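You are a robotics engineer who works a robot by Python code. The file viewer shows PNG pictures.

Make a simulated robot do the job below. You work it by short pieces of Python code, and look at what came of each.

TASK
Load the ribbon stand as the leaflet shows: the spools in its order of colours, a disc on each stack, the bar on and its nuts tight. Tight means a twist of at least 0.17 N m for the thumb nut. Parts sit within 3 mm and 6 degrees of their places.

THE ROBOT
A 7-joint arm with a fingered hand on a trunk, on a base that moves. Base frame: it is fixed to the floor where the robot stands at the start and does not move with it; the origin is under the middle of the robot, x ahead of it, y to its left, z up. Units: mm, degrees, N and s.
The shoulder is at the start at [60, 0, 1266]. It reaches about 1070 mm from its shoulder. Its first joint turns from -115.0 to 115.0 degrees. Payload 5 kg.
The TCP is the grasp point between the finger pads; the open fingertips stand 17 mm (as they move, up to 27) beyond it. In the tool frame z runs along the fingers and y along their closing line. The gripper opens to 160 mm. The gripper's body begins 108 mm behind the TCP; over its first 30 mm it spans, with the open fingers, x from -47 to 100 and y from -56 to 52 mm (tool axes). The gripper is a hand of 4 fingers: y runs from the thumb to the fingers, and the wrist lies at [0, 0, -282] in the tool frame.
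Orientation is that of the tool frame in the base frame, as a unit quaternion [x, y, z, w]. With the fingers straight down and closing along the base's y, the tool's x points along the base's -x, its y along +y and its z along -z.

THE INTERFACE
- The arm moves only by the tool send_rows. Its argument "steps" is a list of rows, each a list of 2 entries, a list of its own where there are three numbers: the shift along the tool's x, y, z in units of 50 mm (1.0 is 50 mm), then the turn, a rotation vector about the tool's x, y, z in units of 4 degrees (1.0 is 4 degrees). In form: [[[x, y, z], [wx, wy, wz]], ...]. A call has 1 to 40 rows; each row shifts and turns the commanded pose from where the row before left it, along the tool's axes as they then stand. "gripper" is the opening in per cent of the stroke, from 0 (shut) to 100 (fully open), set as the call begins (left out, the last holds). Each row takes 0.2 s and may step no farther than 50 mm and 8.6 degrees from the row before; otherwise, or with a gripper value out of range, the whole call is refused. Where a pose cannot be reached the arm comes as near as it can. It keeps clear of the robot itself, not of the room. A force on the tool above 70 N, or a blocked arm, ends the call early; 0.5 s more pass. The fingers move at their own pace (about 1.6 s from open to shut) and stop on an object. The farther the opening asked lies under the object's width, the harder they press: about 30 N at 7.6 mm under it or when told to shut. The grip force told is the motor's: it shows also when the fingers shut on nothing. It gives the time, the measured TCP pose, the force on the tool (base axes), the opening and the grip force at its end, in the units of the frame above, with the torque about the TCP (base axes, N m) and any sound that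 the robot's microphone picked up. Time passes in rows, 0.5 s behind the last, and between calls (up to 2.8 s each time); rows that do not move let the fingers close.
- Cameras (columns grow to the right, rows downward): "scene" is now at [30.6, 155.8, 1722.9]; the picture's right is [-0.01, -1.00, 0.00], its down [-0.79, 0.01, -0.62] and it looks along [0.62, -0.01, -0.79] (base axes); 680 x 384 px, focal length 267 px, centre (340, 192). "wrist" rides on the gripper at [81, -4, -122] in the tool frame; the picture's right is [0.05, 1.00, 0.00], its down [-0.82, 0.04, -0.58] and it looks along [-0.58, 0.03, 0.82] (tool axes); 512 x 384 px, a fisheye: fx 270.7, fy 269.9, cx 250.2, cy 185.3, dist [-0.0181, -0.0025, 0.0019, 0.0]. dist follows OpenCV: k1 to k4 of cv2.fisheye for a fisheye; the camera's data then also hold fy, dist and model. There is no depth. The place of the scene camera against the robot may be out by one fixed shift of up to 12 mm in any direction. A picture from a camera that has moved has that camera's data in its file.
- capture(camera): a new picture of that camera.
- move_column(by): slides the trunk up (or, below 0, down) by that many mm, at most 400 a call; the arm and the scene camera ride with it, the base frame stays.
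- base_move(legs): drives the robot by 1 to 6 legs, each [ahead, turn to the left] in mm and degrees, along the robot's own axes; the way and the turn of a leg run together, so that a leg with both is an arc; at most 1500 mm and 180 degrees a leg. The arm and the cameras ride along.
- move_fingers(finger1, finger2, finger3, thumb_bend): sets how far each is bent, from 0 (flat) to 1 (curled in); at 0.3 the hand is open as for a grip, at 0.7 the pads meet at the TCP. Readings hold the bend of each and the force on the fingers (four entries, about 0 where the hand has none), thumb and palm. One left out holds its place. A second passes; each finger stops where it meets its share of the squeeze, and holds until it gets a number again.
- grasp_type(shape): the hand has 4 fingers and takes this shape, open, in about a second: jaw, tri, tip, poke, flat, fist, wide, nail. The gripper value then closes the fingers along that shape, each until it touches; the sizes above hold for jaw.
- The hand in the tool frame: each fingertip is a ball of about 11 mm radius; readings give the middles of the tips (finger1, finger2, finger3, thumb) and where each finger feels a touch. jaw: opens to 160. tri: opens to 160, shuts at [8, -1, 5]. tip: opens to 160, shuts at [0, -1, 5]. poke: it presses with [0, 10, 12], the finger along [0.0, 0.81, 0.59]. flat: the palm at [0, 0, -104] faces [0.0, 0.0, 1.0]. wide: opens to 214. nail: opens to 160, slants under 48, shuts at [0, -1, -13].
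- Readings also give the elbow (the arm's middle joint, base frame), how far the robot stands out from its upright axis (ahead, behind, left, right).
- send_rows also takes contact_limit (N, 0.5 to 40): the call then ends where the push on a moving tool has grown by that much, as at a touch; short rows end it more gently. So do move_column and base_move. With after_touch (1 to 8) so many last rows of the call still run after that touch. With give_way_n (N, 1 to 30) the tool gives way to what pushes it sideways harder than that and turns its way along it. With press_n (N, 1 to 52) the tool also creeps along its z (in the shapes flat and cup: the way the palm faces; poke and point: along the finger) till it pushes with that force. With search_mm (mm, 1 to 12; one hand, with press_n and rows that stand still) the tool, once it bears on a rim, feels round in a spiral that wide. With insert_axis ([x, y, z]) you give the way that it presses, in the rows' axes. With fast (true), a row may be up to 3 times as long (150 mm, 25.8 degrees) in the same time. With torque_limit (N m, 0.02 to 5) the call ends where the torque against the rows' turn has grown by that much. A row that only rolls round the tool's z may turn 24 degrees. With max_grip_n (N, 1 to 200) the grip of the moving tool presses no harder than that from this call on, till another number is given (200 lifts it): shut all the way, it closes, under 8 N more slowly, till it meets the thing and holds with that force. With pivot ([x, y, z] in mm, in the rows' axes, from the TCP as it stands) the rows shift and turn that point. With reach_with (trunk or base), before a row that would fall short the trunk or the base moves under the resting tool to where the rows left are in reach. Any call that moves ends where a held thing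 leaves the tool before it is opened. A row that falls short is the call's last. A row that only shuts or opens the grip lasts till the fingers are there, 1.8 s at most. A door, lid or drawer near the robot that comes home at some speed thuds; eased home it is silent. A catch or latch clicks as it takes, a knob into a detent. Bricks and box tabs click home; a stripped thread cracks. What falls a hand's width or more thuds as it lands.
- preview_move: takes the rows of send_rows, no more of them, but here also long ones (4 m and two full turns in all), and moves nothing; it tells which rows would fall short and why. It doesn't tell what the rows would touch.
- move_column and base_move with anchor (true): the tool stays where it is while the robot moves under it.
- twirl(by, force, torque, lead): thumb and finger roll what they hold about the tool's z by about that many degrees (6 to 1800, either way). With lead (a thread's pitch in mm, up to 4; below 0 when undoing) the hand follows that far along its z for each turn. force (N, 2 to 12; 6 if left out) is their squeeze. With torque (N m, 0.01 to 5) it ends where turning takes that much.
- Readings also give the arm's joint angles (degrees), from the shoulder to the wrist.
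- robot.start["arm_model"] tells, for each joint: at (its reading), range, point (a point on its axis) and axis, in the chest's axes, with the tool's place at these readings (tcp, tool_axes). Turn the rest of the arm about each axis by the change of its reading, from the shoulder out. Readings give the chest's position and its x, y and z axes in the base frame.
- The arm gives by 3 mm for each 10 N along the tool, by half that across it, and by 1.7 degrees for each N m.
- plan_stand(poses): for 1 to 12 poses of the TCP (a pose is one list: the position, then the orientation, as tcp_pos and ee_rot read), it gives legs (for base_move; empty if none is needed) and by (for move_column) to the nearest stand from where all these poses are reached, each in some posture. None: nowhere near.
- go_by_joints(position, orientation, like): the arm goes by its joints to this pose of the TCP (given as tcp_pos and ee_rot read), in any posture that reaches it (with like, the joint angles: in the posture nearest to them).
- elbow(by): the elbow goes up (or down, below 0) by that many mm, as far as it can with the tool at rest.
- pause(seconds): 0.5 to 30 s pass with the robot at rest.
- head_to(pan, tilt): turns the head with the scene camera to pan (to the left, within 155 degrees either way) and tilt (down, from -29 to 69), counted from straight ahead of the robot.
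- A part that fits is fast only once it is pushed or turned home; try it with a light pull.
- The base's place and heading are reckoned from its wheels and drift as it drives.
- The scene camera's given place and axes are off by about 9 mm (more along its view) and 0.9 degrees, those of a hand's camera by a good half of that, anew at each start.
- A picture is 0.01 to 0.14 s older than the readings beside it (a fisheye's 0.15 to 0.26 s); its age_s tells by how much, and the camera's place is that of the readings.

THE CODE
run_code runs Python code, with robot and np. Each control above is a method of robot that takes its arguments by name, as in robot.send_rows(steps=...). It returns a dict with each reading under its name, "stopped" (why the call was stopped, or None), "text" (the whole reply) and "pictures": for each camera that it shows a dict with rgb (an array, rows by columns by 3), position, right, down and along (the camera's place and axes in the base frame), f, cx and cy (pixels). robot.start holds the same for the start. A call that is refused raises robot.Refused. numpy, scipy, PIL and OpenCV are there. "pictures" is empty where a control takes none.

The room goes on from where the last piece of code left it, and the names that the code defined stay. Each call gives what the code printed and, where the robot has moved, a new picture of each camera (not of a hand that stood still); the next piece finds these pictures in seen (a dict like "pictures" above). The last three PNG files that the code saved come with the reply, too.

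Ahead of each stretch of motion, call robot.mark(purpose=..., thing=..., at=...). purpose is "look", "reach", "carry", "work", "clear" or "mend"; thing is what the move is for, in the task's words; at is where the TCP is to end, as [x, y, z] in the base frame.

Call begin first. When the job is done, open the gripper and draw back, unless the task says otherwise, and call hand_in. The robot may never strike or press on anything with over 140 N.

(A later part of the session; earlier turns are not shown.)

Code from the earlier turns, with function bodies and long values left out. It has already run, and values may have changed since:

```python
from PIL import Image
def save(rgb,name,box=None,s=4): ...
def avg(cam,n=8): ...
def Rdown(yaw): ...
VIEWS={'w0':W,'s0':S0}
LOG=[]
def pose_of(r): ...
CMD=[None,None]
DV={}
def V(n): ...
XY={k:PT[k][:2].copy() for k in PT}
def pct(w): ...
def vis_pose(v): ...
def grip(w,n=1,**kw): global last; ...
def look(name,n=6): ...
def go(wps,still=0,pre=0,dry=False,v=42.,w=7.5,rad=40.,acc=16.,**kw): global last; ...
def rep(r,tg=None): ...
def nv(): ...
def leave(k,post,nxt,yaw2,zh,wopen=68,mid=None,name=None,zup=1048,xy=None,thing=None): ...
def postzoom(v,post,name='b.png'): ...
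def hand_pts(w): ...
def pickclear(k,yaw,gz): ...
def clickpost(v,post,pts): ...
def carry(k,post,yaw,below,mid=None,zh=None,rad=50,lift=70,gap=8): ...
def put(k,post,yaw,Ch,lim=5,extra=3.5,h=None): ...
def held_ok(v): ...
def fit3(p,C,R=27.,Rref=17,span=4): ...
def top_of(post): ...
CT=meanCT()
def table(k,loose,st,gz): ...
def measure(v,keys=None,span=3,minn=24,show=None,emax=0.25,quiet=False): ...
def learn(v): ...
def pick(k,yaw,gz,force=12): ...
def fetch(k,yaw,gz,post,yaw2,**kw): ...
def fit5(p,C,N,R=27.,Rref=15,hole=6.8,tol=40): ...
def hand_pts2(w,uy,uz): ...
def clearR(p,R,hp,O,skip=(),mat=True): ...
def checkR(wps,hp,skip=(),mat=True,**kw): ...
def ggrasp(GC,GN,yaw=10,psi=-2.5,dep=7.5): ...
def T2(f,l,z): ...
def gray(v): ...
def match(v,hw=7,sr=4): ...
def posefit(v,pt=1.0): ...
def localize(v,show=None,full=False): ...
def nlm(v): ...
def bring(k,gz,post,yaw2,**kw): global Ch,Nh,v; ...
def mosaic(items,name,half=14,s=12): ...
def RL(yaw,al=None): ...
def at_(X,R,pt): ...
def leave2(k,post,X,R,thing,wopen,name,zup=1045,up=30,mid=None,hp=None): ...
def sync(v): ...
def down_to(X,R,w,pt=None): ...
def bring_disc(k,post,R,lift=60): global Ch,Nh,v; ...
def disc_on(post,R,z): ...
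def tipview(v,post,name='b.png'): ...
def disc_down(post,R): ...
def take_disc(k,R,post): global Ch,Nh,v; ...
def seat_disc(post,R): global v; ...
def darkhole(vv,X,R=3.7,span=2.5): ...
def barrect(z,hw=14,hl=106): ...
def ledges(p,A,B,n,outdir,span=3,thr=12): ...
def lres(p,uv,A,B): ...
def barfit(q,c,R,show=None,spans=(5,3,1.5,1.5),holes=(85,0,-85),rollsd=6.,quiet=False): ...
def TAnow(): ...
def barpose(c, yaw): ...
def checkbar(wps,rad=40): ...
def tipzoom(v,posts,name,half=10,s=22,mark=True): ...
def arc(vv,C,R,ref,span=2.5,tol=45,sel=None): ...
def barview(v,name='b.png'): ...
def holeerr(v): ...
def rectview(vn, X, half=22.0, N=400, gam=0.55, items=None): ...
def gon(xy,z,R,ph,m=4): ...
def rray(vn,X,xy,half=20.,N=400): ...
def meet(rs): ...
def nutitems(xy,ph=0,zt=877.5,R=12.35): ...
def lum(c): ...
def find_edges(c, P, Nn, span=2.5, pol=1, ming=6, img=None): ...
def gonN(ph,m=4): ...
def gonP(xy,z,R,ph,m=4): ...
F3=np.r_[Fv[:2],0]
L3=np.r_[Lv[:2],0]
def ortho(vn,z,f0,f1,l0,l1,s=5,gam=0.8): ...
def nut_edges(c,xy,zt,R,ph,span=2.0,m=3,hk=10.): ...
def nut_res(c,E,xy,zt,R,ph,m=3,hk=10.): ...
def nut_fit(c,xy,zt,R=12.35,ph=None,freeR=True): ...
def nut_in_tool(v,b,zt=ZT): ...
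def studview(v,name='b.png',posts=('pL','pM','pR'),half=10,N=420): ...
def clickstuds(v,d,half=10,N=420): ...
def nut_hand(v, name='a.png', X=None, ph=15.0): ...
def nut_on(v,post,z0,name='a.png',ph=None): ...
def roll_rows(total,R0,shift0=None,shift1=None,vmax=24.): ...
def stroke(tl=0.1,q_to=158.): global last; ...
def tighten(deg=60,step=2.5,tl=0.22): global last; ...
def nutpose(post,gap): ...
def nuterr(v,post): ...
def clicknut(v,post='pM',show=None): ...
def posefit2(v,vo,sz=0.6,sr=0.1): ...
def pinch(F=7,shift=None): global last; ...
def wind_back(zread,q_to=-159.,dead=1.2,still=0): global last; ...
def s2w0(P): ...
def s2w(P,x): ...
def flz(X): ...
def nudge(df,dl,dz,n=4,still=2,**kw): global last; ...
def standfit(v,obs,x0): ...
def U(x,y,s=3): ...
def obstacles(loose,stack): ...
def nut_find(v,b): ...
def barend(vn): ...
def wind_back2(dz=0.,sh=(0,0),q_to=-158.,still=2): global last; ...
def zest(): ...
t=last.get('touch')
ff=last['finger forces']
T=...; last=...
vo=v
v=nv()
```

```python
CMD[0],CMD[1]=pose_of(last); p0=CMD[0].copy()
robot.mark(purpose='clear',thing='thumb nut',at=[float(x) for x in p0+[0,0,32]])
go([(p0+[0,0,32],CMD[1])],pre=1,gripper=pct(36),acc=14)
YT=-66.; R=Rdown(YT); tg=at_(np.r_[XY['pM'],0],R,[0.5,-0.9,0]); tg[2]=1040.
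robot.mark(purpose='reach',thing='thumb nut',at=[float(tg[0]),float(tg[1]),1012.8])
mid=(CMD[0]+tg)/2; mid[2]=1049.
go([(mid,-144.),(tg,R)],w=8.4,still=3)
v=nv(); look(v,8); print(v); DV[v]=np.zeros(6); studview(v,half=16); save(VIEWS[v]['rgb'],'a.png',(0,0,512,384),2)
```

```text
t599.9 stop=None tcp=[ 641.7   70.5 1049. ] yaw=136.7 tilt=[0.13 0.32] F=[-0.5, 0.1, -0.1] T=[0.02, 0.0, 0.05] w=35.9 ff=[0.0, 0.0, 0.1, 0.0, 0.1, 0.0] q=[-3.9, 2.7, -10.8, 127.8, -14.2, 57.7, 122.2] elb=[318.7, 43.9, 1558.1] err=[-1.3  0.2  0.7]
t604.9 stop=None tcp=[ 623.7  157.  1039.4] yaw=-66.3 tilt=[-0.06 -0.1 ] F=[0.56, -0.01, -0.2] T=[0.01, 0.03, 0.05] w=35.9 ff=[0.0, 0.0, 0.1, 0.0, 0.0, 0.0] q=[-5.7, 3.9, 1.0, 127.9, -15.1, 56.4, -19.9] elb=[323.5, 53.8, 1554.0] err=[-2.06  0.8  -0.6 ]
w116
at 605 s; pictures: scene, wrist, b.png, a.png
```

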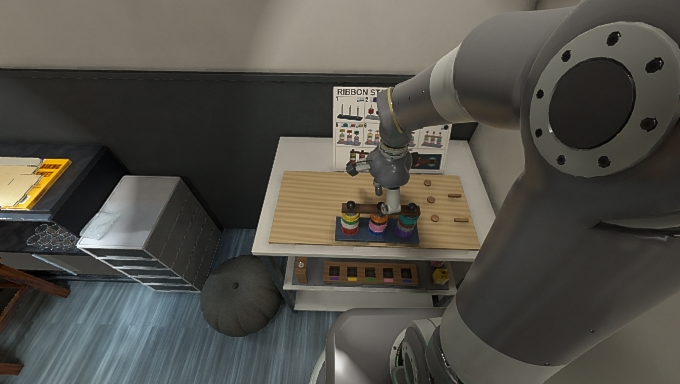

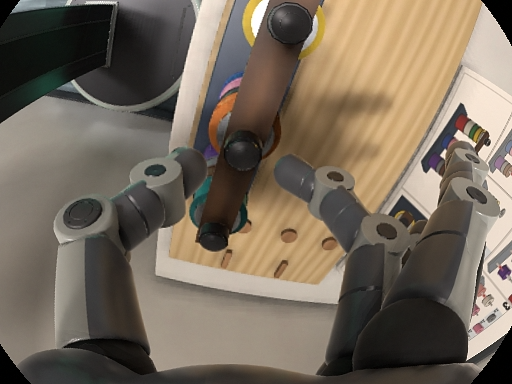

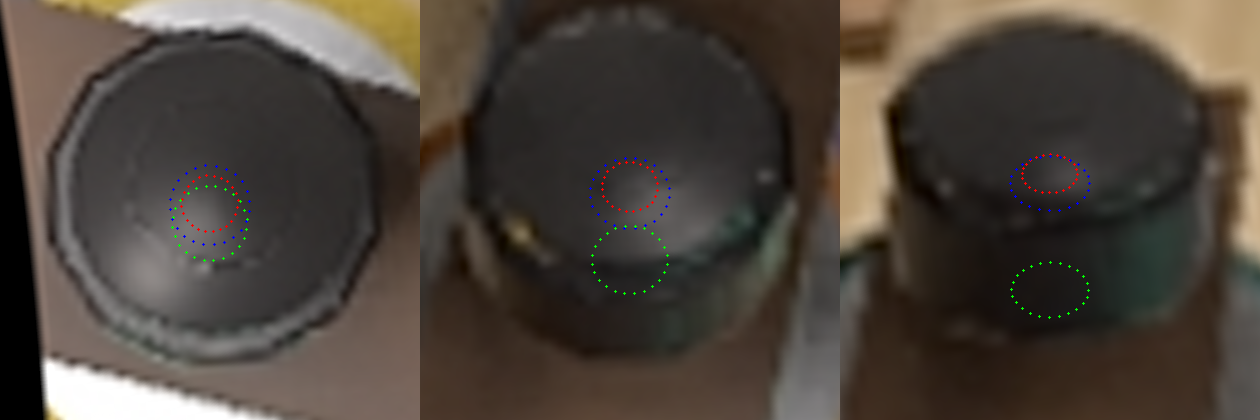

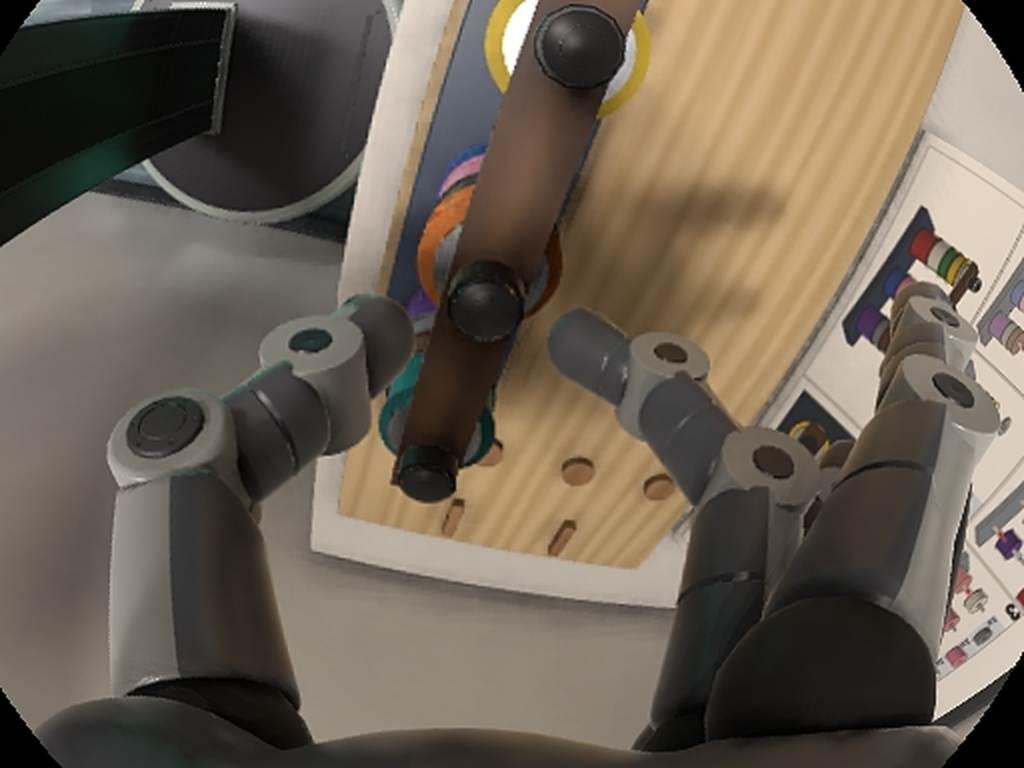

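```python
c=V(v)
e,x,E=nut_fit(c,XY['pL'],1011.4,R=12.62,freeR=False); print('pL',x,x[:2]-XY['pL'],e,len(E)); phL=x[2]%30
DV[v][:2]-=x[:2]-XY['pL']
for k in('pM','pR'): nut_on(v,k,1011.4,name=None)
sync(v)
tg[2]=1012.8
robot.mark(purpose='work',thing='thumb nut',at=[float(x) for x in tg])
go([(tg+[0,0,12],R),(tg,R)],v=5,acc=4,rad=4,still=2,contact_limit=3)
v=nv(); look(v,6); print(v); DV[v]=np.zeros(6); nut_hand(v,'b.png',X=np.array([0.5,-0.9,zest()-1011.5])); vM0=v
e,x,E=nut_fit(V(v),XY['pM'],1011.5,R=12.62,freeR=False); p,Rv=vis_pose(v); X=Rv.inv().apply(np.r_[x[:2],1011.5]-p); print(X,x[2]%30)
if not last['stopped'] and abs(X[0]-0.5)<1.5 and abs(X[1]+0.9)<2:
    grip(0,3,max_grip_n=30); t=last.get('touch'); print(t); ff=last['finger forces']
    if min(ff[1],ff[4])>15 and t[1][2]<10 and t[3][2]<10:
        tighten(30,1.5,0.25); T=[]
        for i in range(2):
            last=robot.pause(seconds=0.5); T.append(last['wrist_torque'][2])
        print(T,last['finger forces'],last.get('touch'),last['mean force'])
    v=nv(); look(v,6); print(v); DV[v]=np.zeros(6); nut_hand(v,'a.png',X=np.array([0.5,-0.9,zest()-1011.5]))
```

```text
pL [611.49 239.9   11.82  12.62] [ 0.27 -0.2 ] 0.05721602238876544 22
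pM knob top z 1011.93 side off [0.09 0.04] ph 7.3 e 0.08 n 18
pR knob top z 1011.39 side off [-0.14 -0.04] ph 8.3 e 0.10 n 21
vis [ 624.38  158.25 1038.96] yaw -66.37 tilt [-0.3   0.05] vis-read [ 0.68  1.25 -0.44] vis-cmd [-1.38  2.05 -1.04]
t606.9 stop=None tcp=[ 625.7  153.4 1014.5] yaw=-66.3 tilt=[-0.16 -0.03] F=[-0.23, -0.27, 0.18] T=[-0.01, 0.0, 0.0] w=35.9 ff=[0.0, 0.0, 0.0, 0.0, 0.0, 0.0] q=[-5.4, 6.6, 0.8, 129.2, -13.7, 51.7, -18.9] elb=[339.5, 60.0, 1549.1] err=[-0.06 -2.8   1.7 ]
w117
[1.79 0.12 3.31] 19.173252077805373
t609.1 stop=None tcp=[ 626.1  153.5 1014.2] yaw=-66.3 tilt=[0. 0.] F=[-0.07, -0.89, 0.21] T=[0.01, -0.05, 0.0] w=19.7 ff=[0.0, 26.7, 0.1, 0.1, 28.0, 0.0] q=[-5.5, 6.6, 0.8, 129.4, -13.7, 51.4, -18.8] elb=[338.6, 59.9, 1552.2]
[[29.9, 105.8, -0.2], [-1.1, 20.4, 5.7], [-29.5, 105.8, 0.3], [0.9, -21.8, 4.2]] ['chest axes: [[0.9784, 0.2065, -0.0001], [-0.2065, 0.9784, 0.0002], [0.0002, -0.0002, 1.0]]', 'head pan, tilt: [-0.5, 51.9]']
[None, [1.3, 13.5, 5.9], None, [1.3, -11.3, 4.0]]
t613.8 stop=stopped in row 14: the torque grew by the amount asked; the  tcp=[ 626.4  155.  1013.2] yaw=-85.4 tilt=[0.16 0.01] F=[-0.4, -1.1, -0.4] T=[0.01, -0.04, 0.21] w=19.6 ff=[0.1, 27.7, 0.0, 0.1, 28.6, 0.1] q=[-6.9, 6.5, -0.6, 129.5, -13.3, 51.2, 0.1] elb=[338.8, 62.5, 1551.9]
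turned 19.0 [None, [0.2, 12.6, 5.6], None, [0.3, -11.9, 4.2]] [[29.9, 105.8, -0.2], [-1.1, 20.4, 5.7], [-29.6, 108.0, -1.4], [0.9, -21.8, 4.2]] stopped in row 14: the torque grew by the amount asked; the commanded pose is now the measured one
[0.19, 0.18] [0.0, 27.9, 0.1, 0.0, 28.4, 0.0] [None, [0.0, 13.3, 6.1], None, [-0.2, -12.7, 3.5]] [-0.73, -0.78, 0.21]
w118
at 615 s; pictures: scene, wrist, b.png, a.png
```

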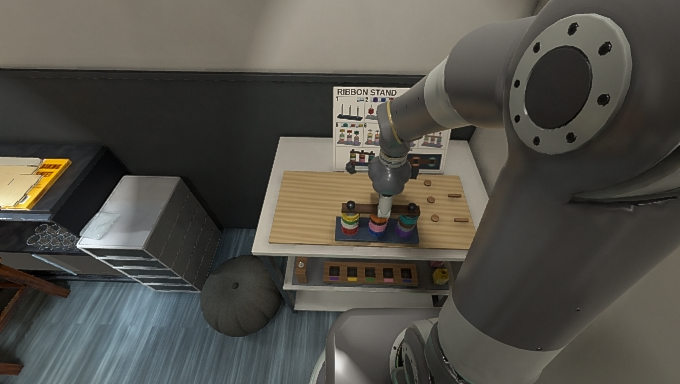

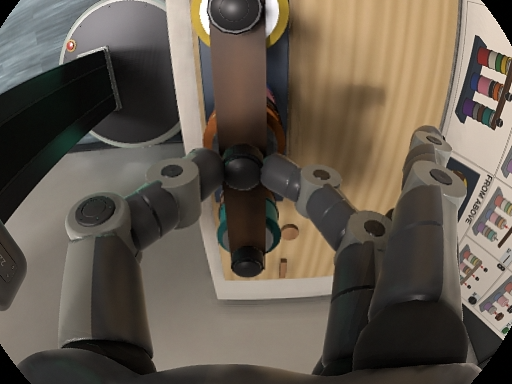

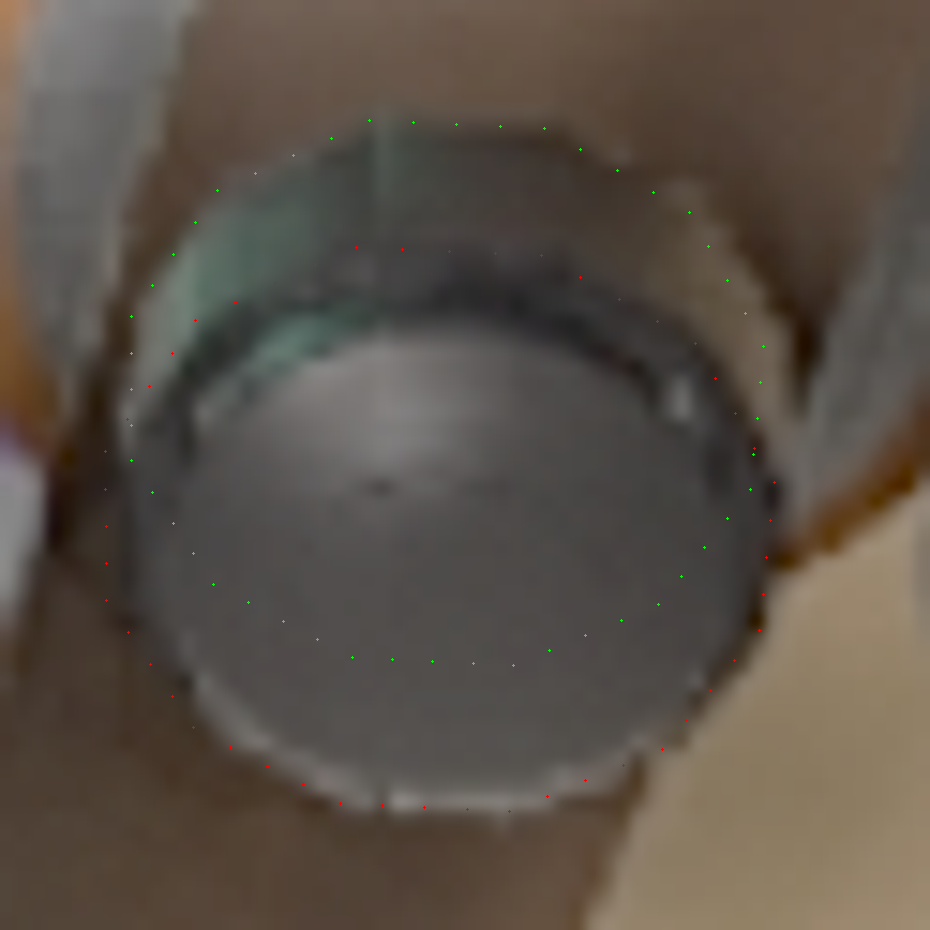

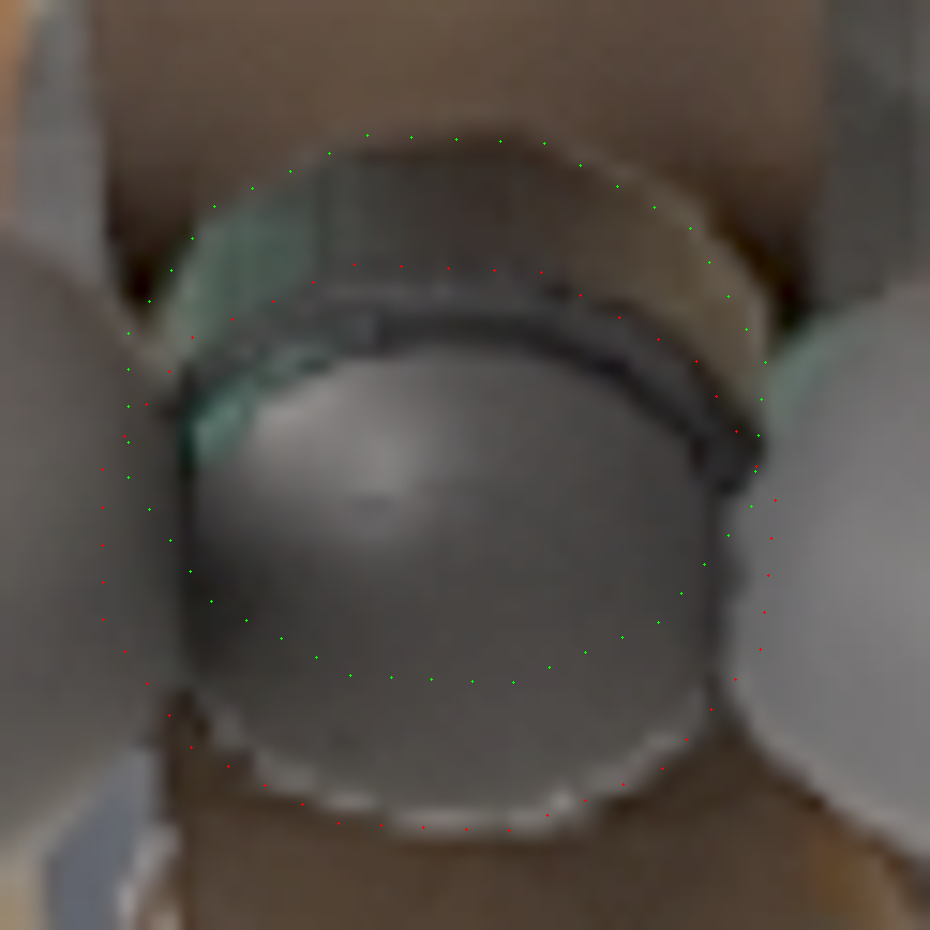

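```python
last=robot.send_rows(steps=[[[0,0,0],[0,0,1/4]]]*4); LOG.append(last); rep(last); T=[last['wrist_torque'][2]]
for i in range(2):
    last=robot.pause(seconds=0.5); T.append(last['wrist_torque'][2])
print(T,last['finger forces'],last.get('touch'),last['mean force']); print(last['text'].split('\n')[-2:])
```

```text
t616.4 stop=None tcp=[ 626.4  154.9 1013. ] yaw=-89.3 tilt=[0.08 0.24] F=[-1.3, 2.1, 3.3] T=[0.04, -0.07, 0.27] w=19.6 ff=[0.0, 28.2, 0.0, 0.0, 29.5, 0.1] q=[-7.1, 6.4, -0.9, 129.7, -13.1, 50.9, 3.9] elb=[340.6, 60.0, 1551.2]
[0.27, 0.26, 0.3] [0.0, 28.2, 0.1, 0.0, 29.2, 0.0] [None, [0.1, 12.9, 6.2], None, [0.2, -12.4, 4.3]] [-0.65, 1.72, 2.19]
['chest axes: [[0.9784, 0.2066, 0.0001], [-0.2066, 0.9784, -0.0002], [-0.0002, 0.0002, 1.0]]', 'head pan, tilt: [-0.5, 51.9]']
at 617 s; pictures: scene, wrist
```

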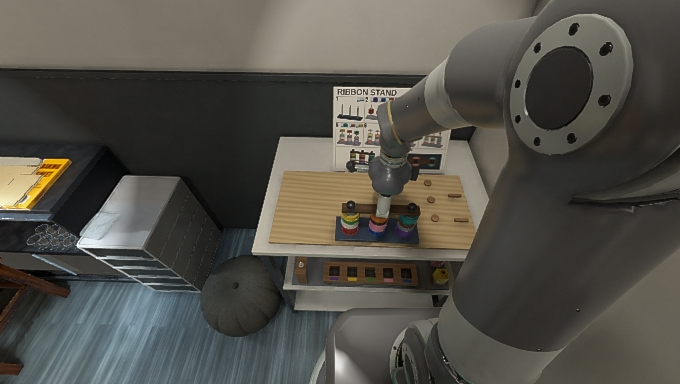

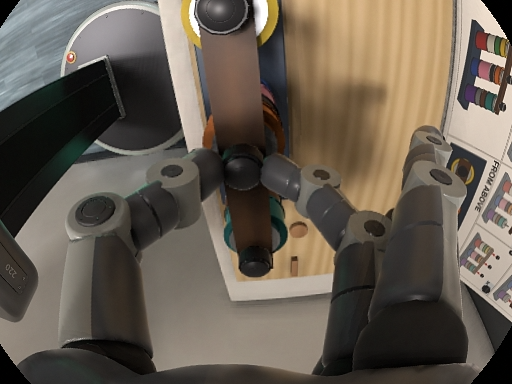

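```python
CMD[0],CMD[1]=pose_of(last); p0=CMD[0].copy()
end=p0+[0,0,125]-70*L3+10*F3
robot.mark(purpose='clear',thing='thumb nut',at=[float(x) for x in end])
go([(p0+[0,0,36],CMD[1])],pre=1,gripper=pct(40),acc=14)
go([(p0+[0,0,70],CMD[1]),(end,CMD[1])],gripper=100,v=25,acc=10,still=3)
v=nv(); look(v,8); print(v); DV[v]=np.zeros(6); save(VIEWS[v]['rgb'],'a.png',(0,0,512,384),2.2)
sc=avg('scene',10); save(sc['rgb'],'b.png',(320,185,440,255),9); save(sc['rgb'],'c.png',(230,70,530,320),3.6)
```

```text
t619.7 stop=None tcp=[ 625.5  153.9 1049. ] yaw=-89.8 tilt=[-0.16  0.16] F=[-0.3, 0.6, 0.8] T=[-0.03, 0.01, -0.01] w=40.5 ff=[0.1, 0.1, 0.0, 0.0, 0.0, 0.0] q=[-7.1, 3.1, -1.0, 127.1, -15.4, 58.3, 2.1] elb=[319.7, 51.1, 1554.7] err=[-0.9 -1.   0. ]
t622.1 stop=None tcp=[ 647.1   86.6 1138.2] yaw=-89.8 tilt=[-0.08  0.08] F=[-0.04, 0.14, 0.28] T=[-0.02, -0.03, -0.04] w=159.9 ff=[0.0, 0.0, 0.0, 0.0, 0.0, 0.1] q=[-2.1, -2.6, -6.0, 119.0, -21.3, 75.2, -13.3] elb=[284.7, 36.7, 1557.4] err=[-0.8  -0.94  0.2 ]
w119
at 622 s; pictures: scene, wrist, a.png, b.png, c.png
```

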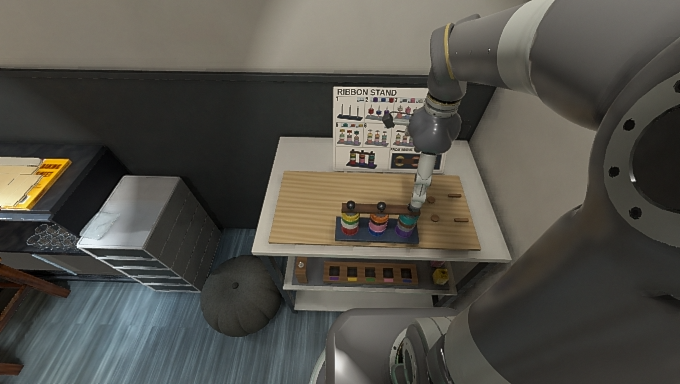

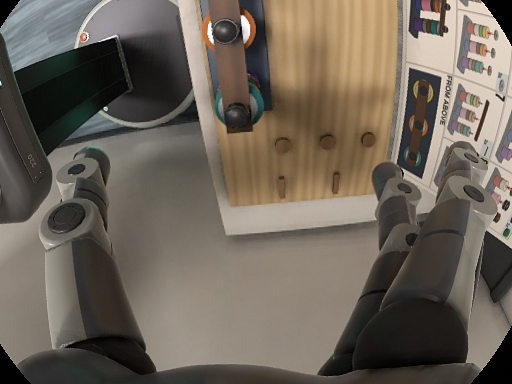

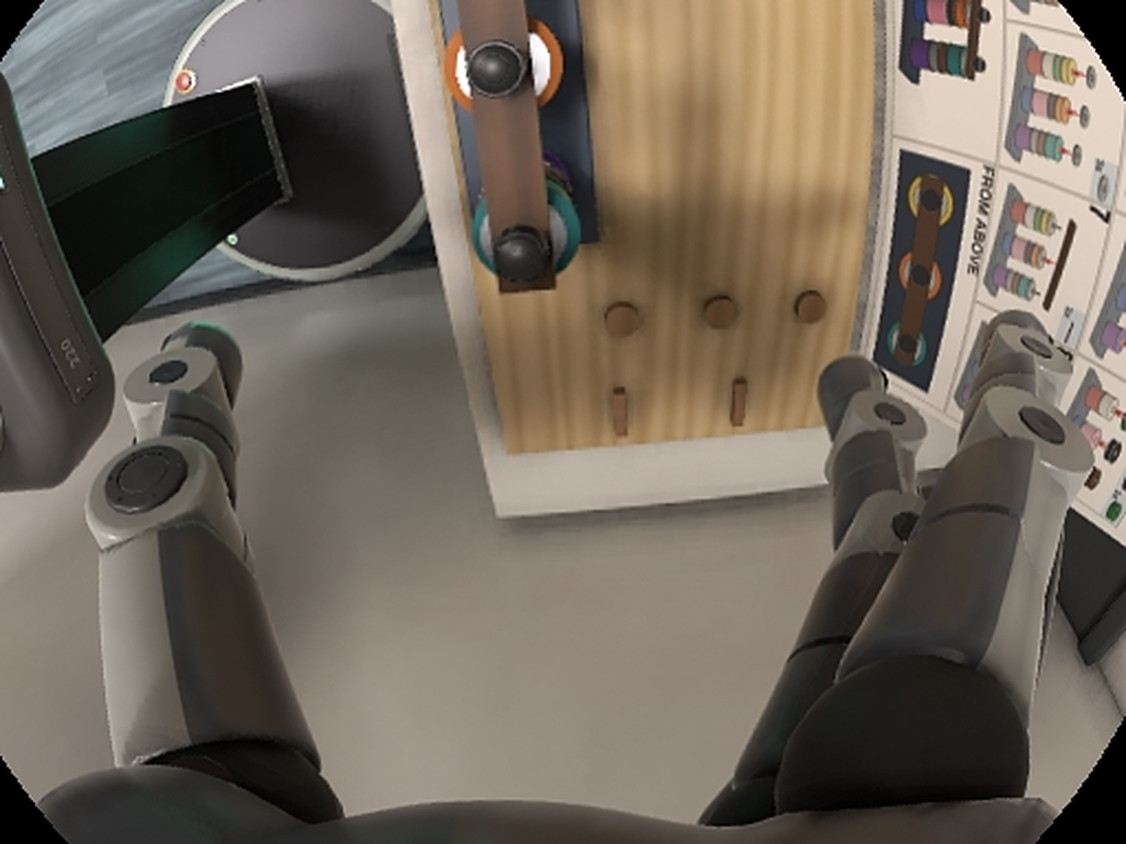

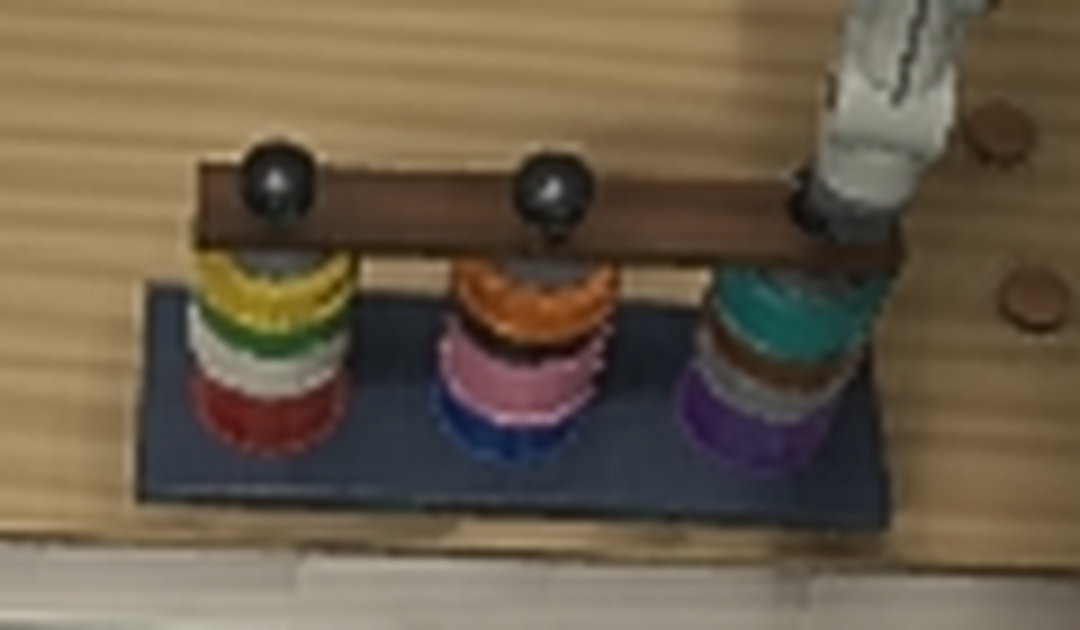

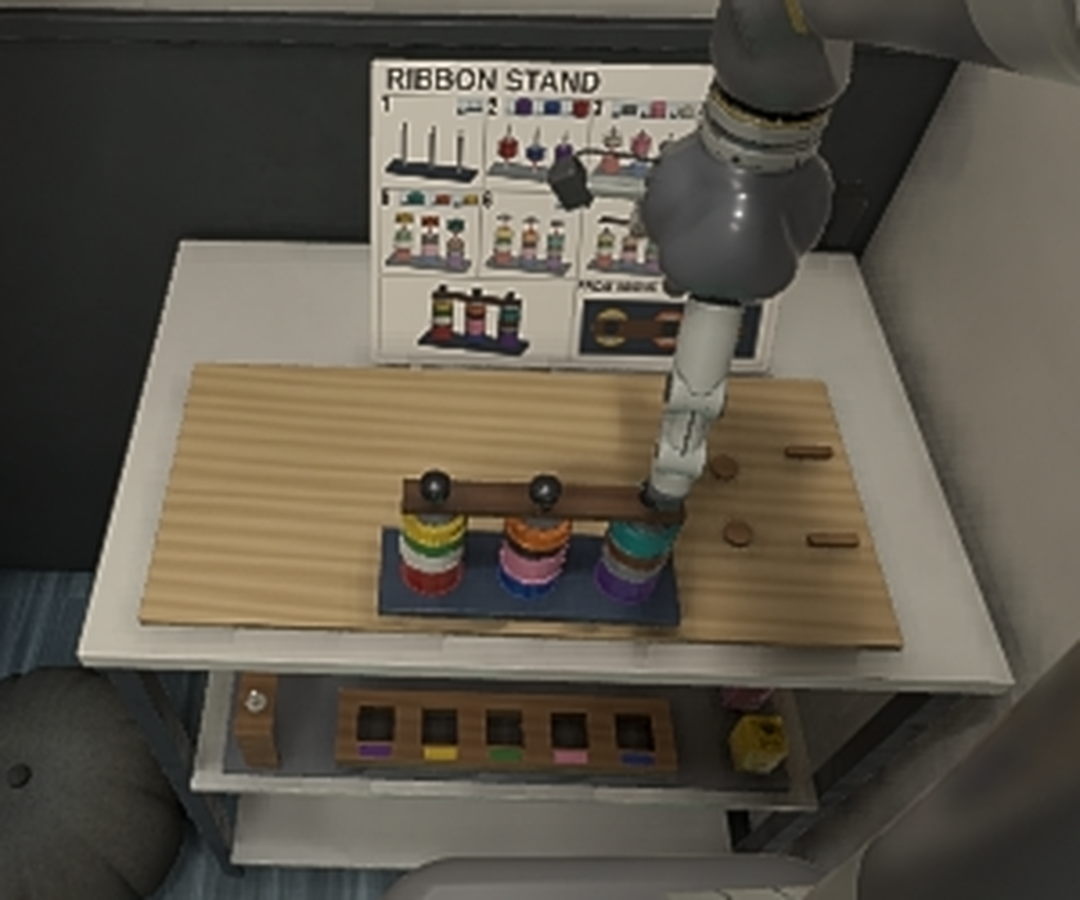

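Request:
hand_in()

```text
Handed in.
```

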